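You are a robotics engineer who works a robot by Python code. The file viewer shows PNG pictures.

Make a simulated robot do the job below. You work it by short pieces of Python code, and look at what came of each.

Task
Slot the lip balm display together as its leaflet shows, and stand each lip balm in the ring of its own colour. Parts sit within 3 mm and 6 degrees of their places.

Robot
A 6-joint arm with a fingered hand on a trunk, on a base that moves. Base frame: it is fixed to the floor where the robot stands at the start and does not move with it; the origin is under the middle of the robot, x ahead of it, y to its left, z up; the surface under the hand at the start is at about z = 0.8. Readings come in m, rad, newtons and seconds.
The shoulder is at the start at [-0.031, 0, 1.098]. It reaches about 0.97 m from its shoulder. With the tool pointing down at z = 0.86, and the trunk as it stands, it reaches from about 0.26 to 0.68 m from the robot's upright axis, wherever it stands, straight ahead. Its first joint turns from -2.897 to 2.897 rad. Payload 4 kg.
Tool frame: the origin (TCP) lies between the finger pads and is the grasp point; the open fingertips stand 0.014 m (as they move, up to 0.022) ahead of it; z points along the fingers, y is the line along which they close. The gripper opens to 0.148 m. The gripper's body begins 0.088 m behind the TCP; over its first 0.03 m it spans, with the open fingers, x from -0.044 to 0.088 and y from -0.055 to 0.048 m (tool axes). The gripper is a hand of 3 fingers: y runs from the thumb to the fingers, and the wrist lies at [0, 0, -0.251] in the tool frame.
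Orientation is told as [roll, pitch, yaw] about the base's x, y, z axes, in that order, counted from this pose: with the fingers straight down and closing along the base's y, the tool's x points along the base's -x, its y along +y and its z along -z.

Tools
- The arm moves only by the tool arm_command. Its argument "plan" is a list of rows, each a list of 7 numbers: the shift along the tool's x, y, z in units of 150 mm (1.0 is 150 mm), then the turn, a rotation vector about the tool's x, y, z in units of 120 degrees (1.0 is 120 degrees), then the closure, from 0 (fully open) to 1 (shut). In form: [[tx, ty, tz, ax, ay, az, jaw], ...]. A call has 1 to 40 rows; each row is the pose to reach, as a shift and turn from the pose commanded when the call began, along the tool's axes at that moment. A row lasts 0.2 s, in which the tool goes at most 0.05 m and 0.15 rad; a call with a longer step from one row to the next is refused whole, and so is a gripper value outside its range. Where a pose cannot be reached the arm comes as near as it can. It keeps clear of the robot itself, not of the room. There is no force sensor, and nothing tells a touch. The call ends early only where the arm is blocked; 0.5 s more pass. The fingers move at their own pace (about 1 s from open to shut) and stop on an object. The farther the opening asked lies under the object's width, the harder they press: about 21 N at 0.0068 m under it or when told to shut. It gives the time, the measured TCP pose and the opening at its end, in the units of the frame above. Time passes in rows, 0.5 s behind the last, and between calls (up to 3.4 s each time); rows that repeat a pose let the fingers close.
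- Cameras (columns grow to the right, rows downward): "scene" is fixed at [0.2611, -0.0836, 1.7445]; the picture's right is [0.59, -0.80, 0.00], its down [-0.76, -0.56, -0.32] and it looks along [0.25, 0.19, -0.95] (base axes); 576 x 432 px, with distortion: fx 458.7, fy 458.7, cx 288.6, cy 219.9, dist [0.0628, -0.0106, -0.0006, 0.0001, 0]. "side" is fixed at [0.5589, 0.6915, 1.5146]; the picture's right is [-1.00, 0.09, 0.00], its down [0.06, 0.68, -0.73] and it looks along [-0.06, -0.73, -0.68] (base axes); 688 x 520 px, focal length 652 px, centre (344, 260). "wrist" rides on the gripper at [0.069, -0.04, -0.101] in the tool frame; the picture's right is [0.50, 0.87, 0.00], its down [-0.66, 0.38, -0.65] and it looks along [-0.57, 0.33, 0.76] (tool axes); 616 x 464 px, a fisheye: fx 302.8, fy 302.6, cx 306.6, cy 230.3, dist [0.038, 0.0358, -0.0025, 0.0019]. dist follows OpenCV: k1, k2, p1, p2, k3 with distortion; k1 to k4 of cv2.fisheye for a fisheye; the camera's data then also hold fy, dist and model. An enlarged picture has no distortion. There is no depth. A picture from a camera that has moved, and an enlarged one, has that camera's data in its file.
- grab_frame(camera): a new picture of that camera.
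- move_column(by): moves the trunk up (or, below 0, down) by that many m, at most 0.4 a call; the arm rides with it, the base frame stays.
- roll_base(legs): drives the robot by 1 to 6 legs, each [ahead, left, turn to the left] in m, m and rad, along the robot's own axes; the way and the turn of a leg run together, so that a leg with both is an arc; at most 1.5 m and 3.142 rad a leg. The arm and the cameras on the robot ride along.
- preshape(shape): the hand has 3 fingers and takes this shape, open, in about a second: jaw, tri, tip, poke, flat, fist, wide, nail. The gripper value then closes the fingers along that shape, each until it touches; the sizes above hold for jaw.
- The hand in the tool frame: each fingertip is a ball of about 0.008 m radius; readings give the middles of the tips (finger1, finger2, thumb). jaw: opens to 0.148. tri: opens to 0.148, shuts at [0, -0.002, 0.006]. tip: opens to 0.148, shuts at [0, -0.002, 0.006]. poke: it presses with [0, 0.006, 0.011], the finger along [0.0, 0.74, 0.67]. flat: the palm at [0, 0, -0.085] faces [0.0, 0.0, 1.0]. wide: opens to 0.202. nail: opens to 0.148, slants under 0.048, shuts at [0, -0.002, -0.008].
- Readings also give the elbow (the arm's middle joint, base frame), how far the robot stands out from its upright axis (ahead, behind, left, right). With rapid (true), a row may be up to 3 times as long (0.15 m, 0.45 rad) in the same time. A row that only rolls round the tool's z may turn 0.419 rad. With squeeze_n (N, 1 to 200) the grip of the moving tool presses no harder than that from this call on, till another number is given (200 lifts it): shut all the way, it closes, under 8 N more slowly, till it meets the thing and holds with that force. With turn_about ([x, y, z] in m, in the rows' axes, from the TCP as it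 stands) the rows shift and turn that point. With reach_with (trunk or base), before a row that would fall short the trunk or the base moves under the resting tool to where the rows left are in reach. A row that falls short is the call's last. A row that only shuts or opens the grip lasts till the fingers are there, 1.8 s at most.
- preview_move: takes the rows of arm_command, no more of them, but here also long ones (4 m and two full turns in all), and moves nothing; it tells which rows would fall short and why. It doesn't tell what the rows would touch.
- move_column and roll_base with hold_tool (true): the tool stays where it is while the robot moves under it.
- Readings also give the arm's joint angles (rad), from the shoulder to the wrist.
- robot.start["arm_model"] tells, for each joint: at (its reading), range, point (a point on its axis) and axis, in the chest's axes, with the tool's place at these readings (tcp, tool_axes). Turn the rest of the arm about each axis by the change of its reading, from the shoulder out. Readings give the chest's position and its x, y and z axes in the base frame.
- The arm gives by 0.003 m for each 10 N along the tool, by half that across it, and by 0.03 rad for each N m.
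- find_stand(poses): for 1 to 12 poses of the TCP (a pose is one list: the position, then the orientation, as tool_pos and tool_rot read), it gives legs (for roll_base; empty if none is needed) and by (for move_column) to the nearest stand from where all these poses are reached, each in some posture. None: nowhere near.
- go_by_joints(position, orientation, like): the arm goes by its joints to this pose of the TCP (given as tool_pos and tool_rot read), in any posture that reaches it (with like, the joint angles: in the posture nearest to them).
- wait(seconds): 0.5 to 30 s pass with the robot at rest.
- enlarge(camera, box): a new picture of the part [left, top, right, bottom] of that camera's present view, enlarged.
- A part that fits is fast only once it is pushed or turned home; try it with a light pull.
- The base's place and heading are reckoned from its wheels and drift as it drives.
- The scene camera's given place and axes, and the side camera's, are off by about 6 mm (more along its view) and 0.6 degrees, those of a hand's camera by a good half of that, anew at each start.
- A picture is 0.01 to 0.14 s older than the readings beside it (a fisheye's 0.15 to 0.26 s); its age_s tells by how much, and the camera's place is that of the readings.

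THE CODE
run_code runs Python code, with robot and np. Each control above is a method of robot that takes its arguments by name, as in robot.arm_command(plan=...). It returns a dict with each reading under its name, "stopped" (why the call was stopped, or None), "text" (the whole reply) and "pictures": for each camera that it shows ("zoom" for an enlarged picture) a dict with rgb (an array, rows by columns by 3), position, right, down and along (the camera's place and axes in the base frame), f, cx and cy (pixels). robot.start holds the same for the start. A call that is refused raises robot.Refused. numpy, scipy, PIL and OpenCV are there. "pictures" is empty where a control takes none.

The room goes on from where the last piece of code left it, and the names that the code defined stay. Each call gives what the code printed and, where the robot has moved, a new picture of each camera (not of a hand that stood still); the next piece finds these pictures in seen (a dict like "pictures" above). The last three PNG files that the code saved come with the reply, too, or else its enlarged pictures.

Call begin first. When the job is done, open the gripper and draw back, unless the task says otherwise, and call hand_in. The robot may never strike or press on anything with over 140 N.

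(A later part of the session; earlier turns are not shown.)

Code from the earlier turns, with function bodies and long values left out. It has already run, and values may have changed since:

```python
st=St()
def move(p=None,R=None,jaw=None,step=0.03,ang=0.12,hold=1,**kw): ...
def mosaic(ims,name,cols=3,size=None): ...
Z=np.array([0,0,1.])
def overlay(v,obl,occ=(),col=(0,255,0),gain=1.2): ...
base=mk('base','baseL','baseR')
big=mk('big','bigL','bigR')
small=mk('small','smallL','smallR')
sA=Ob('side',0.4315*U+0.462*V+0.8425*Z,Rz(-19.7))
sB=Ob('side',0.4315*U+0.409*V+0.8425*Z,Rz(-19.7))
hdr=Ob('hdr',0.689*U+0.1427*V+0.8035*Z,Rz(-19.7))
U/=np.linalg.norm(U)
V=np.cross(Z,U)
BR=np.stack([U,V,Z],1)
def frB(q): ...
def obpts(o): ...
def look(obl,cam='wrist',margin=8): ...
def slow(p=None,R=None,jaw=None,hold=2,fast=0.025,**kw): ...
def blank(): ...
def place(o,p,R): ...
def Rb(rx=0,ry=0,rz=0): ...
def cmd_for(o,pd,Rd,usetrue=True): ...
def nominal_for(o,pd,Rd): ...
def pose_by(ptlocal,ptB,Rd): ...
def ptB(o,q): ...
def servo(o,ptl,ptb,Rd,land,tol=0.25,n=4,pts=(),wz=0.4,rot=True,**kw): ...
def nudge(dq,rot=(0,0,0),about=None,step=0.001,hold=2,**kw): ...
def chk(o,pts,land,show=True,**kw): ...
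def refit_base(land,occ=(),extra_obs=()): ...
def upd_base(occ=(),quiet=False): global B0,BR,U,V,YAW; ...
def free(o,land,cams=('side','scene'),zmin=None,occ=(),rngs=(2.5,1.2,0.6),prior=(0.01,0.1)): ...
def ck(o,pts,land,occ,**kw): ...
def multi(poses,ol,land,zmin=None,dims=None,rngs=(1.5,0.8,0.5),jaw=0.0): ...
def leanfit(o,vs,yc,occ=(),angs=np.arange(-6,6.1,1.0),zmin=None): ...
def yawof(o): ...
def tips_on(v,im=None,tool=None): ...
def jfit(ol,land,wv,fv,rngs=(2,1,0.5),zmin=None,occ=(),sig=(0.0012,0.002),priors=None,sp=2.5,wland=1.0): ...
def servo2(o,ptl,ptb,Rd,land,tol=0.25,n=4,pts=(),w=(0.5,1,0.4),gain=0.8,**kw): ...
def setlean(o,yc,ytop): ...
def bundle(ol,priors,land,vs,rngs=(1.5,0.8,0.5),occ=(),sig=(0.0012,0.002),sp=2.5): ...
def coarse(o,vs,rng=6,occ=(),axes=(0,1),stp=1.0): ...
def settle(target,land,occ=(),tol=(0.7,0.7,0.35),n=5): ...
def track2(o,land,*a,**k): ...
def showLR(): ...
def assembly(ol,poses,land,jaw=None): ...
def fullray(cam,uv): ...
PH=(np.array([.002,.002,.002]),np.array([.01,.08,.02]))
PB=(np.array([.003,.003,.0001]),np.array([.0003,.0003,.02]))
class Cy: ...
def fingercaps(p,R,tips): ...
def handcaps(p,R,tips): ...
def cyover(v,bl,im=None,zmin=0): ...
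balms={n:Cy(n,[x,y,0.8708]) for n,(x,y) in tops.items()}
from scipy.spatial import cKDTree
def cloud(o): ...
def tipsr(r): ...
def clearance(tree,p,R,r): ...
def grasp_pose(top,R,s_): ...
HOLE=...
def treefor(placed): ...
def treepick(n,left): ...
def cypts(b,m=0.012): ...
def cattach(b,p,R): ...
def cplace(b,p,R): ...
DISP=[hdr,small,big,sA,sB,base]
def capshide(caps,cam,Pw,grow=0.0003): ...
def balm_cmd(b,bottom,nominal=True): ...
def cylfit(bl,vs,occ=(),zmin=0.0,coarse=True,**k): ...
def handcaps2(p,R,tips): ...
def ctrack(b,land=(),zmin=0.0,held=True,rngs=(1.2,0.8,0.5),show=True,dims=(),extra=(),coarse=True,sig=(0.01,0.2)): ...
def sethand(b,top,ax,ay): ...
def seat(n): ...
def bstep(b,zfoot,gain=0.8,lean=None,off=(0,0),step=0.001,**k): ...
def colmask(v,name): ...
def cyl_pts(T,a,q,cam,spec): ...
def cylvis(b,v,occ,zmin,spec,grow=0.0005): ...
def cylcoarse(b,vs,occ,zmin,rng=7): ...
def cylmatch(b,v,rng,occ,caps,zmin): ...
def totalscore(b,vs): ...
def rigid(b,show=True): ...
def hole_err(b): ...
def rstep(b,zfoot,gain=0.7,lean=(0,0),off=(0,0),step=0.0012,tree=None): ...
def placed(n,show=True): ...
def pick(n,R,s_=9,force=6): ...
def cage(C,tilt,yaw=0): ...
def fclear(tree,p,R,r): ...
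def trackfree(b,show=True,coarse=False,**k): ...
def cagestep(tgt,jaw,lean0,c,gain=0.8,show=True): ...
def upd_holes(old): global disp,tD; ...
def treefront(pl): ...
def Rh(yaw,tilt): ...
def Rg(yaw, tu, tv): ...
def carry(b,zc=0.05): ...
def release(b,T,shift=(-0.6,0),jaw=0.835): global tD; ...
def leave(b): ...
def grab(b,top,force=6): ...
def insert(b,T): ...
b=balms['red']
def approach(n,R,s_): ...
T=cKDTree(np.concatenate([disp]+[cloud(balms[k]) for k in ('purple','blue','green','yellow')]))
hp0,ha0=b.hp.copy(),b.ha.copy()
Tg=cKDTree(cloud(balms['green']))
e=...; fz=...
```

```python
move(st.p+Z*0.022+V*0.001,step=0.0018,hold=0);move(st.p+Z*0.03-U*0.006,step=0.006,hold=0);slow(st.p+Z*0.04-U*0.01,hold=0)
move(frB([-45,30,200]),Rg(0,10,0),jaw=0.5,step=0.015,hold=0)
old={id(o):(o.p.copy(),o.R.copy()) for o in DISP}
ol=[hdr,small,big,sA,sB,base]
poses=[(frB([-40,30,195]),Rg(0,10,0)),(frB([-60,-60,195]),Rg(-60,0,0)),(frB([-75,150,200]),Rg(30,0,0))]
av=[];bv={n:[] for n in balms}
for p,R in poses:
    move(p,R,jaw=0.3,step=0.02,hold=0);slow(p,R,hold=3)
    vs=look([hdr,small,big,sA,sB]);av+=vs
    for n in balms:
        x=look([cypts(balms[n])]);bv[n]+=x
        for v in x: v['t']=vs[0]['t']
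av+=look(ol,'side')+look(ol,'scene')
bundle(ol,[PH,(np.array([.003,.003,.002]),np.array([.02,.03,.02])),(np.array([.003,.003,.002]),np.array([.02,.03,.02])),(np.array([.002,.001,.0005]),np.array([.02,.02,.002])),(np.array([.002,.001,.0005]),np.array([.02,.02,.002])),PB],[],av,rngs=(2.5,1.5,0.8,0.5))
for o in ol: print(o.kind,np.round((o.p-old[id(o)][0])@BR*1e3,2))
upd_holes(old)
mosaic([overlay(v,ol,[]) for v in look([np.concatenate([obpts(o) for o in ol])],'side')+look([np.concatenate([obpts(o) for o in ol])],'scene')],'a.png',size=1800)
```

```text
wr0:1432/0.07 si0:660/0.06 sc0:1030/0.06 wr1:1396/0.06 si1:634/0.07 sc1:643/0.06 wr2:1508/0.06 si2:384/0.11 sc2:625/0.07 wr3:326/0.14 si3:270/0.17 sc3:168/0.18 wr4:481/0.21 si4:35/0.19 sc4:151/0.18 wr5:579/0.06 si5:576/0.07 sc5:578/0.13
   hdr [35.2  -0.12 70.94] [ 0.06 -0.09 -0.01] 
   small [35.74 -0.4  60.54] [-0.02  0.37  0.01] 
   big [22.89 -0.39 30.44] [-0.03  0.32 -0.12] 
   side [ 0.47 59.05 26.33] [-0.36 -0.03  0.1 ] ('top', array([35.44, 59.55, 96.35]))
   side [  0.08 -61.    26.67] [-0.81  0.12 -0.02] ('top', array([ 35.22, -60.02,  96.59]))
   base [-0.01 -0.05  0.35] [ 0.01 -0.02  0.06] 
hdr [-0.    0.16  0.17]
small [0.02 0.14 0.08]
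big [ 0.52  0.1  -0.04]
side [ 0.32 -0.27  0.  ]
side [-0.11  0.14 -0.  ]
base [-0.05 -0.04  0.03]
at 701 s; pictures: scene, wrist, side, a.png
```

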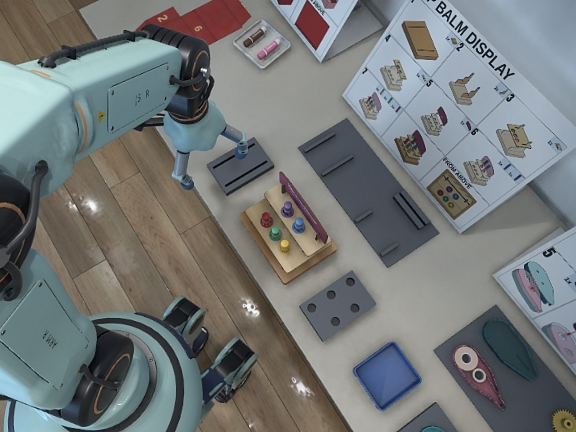

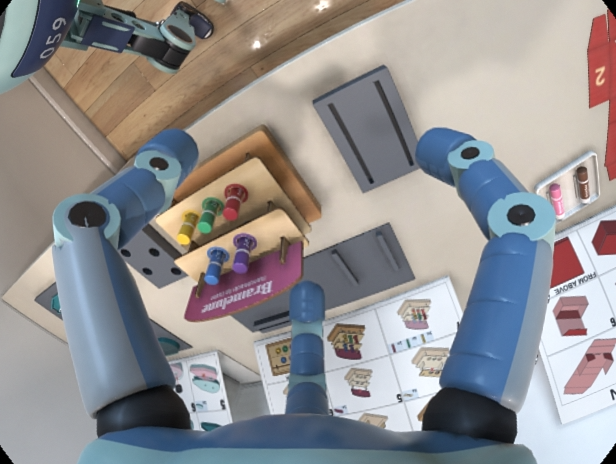

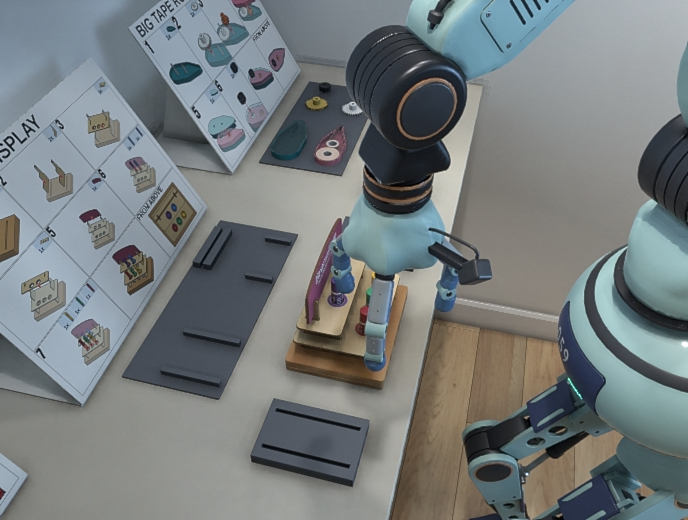

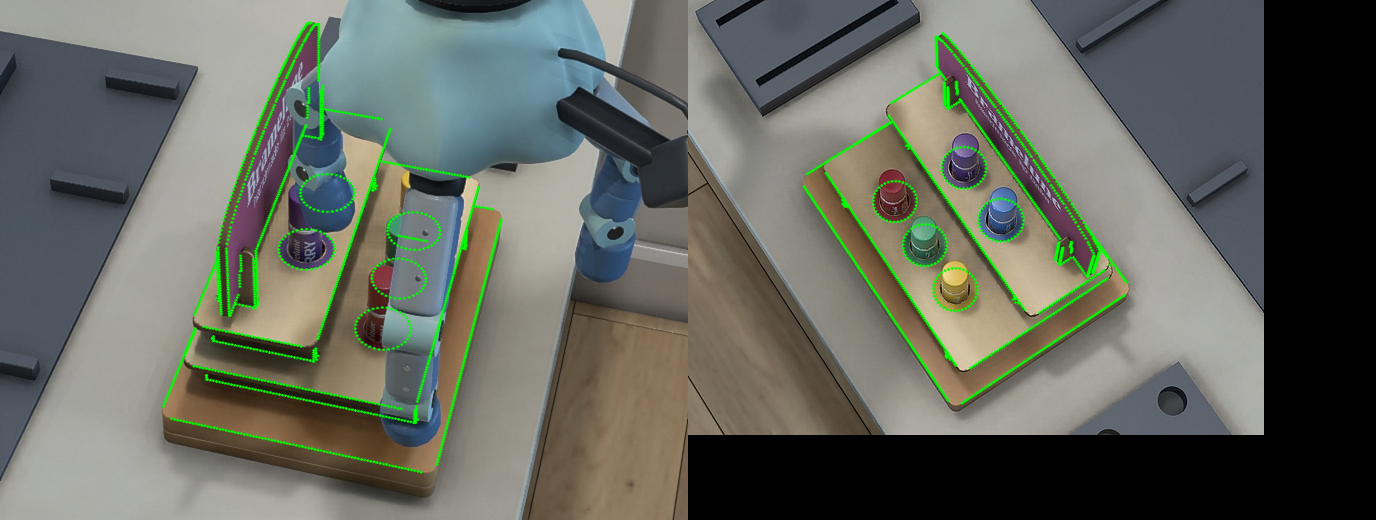

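```python
move(frB([-150,150,260]),Rg(30,0,0),jaw=0.0,step=0.02,hold=3)
robot.wait(seconds=3)
ims=[]
for n,bb in balms.items():
    for v in bv[n]:
        ref=[w for w in av if w['cam']=='wrist' and w['t']==v['t']]
        if ref: v['pos'],v['Rc']=ref[0]['pos'],ref[0]['Rc']
    fo=look([cypts(bb)],'side',4)+look([cypts(bb)],'scene',4)
    bb.p=seat(n);bb.a=Z.copy()
    for v in bv[n]+fo: v['caps']=[]
    s_=cylfit([bb],bv[n]+fo,occ=DISP+[x for x in balms.values() if x is not bb],zmin=HOLE[n][2]+0.001,rngs=(2,1.2,0.6),verbose=False,dims=(),coarse=False,sig=(0.02,0.4))
    print(bb,'at hole',np.round(hole_err(bb)[0],2),s_)
    ims+=[cyover(v,[bb]) for v in fo]
mosaic(ims,'a.png',cols=4,size=1800)
from PIL import Image
z1=robot.enlarge(camera='side',box=[265,200,440,400])['pictures']['zoom']['rgb']
z2=robot.enlarge(camera='scene',box=[225,160,355,295])['pictures']['zoom']['rgb']
z3=robot.enlarge(camera='scene',box=[345,75,510,230])['pictures']['zoom']['rgb']
mosaic([z1,z2,z3],'b.png',cols=3,size=1800)
print(st.r['finger_gap'],st.r['tool_pos'])
```

```text
red top [-29.32  34.3   67.61] bottom [-29.43  34.19   0.01] lean(u,v) [0.09 0.09] at hole [-0.14  0.52] wr:280/0.09 si:107/0.12 sc:107/0.14
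green top [-29.78  -1.08  67.58] bottom [-29.59  -0.79  -0.02] lean(u,v) [-0.16 -0.24] at hole [-0.36 -0.62] wr:321/0.12 si:100/0.10 sc:107/0.12
yellow top [-29.54 -34.41  67.5 ] bottom [-29.69 -34.55  -0.1 ] lean(u,v) [0.13 0.13] at hole [-0.25 -0.2 ] wr:317/0.09 si:93/0.12 sc:107/0.09
blue top [ 13.49 -20.61  98.65] bottom [ 12.97 -20.24  31.05] lean(u,v) [ 0.44 -0.32] at hole [0.28 0.01] wr:327/0.09 si:103/0.09 sc:109/0.09
purple top [13.77 19.38 98.58] bottom [13.4  19.32 30.98] lean(u,v) [0.32 0.05] at hole [ 0.65 -0.25] wr:218/0.06 si:109/0.16 sc:109/0.08
0.148 [0.3976, 0.2718, 1.0802]
at 706 s; pictures: scene, wrist, side, a.png, b.png
```

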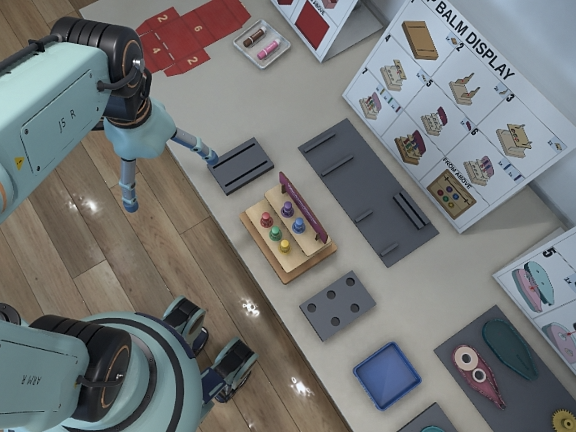

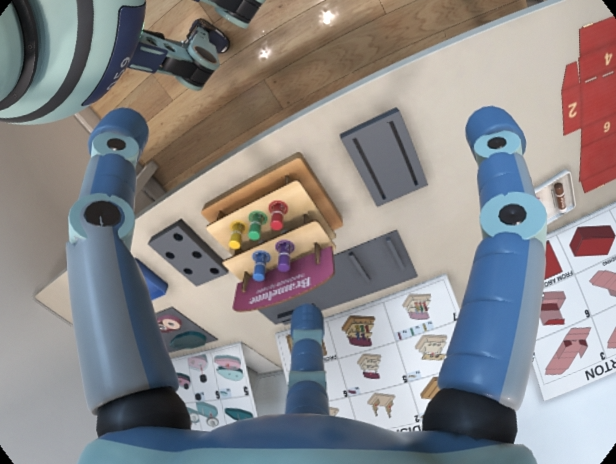

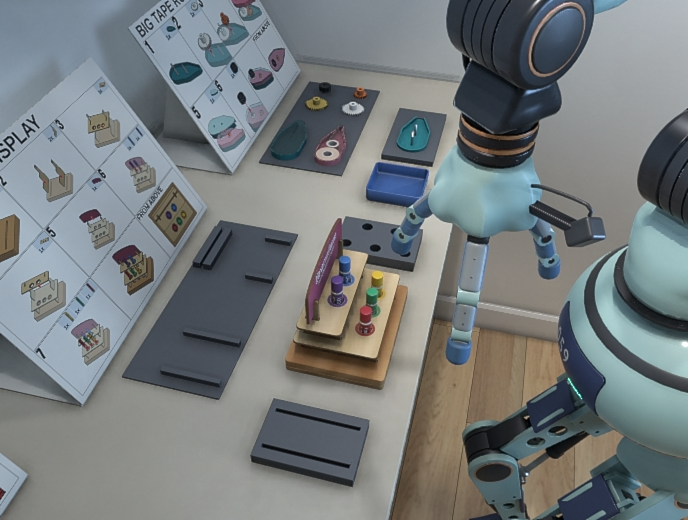

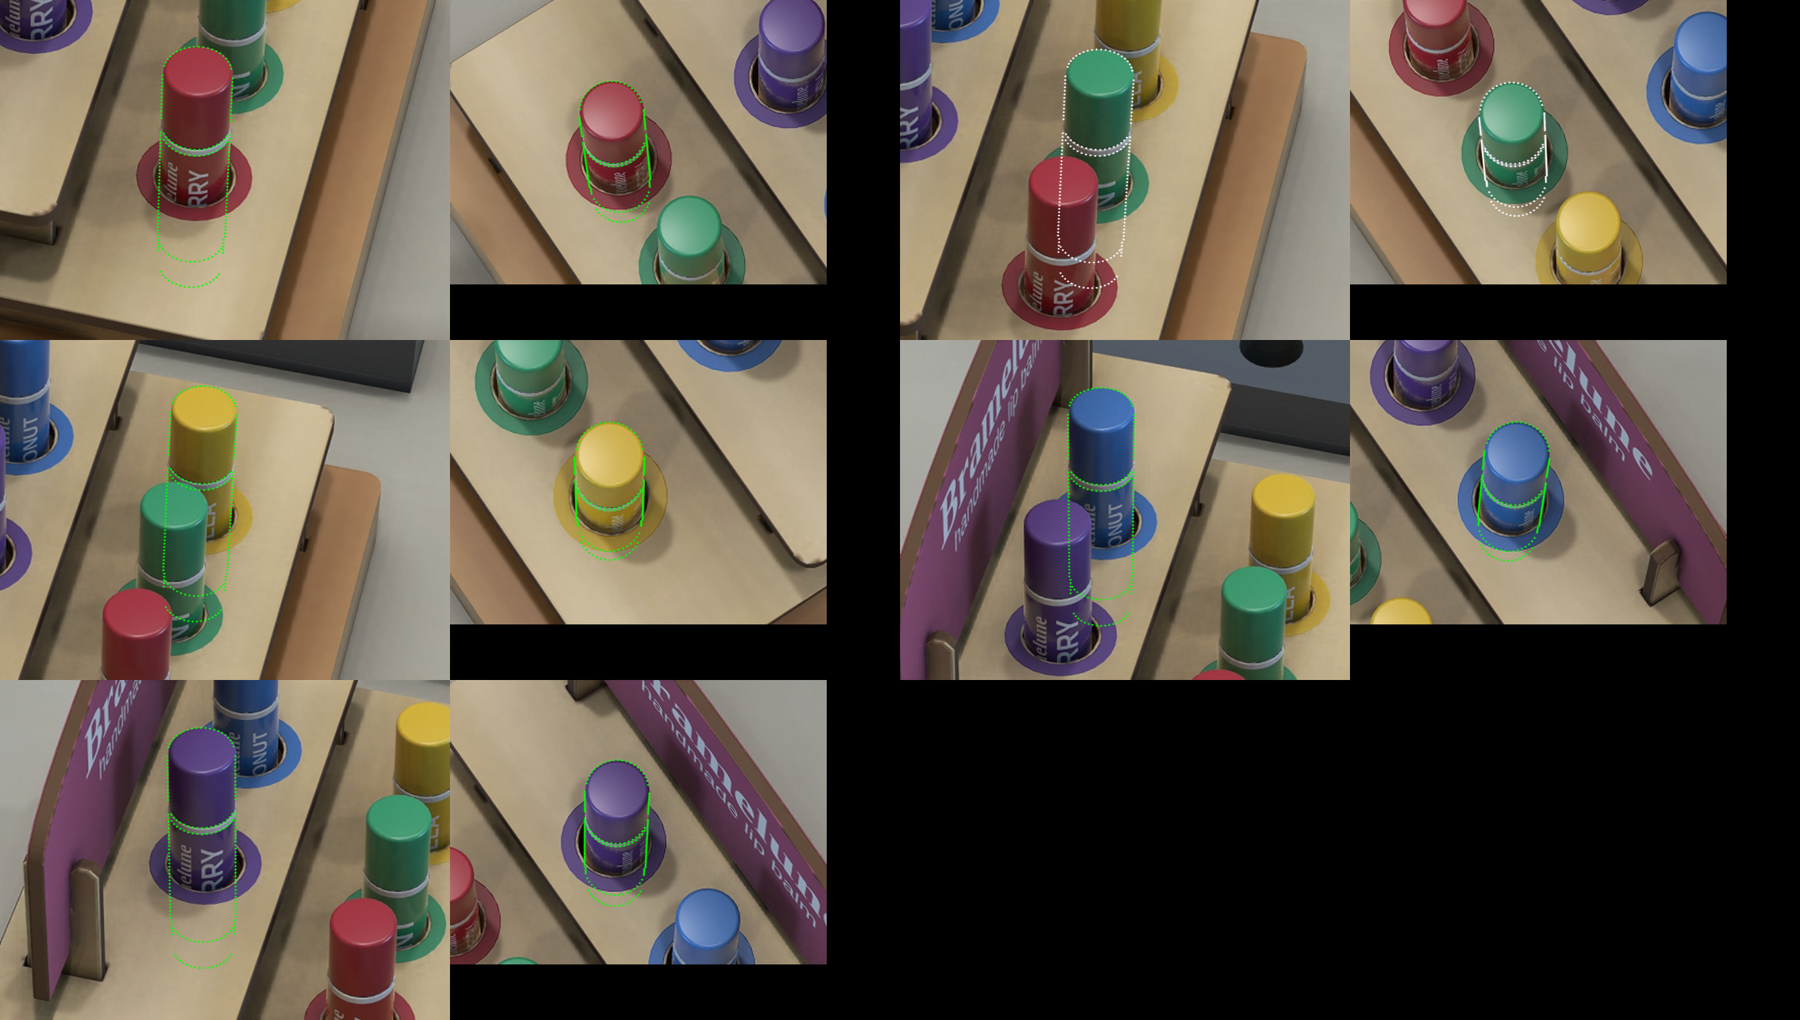

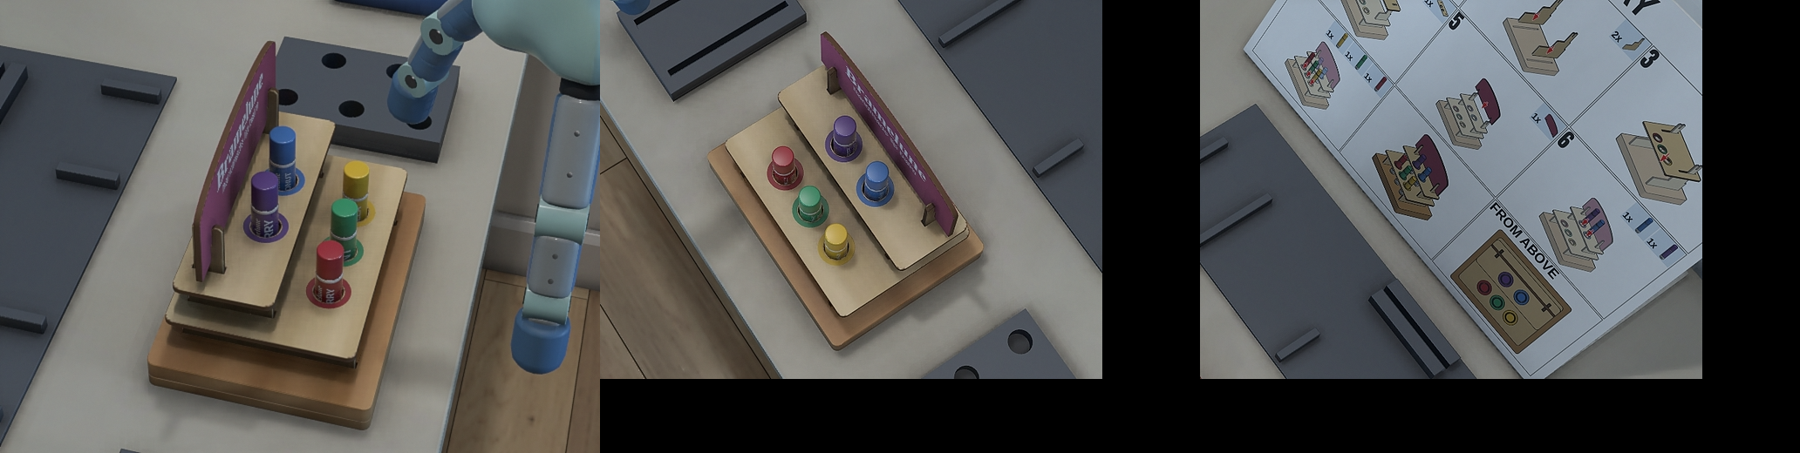

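Request:
hand_in()

```text
Handed in.
```

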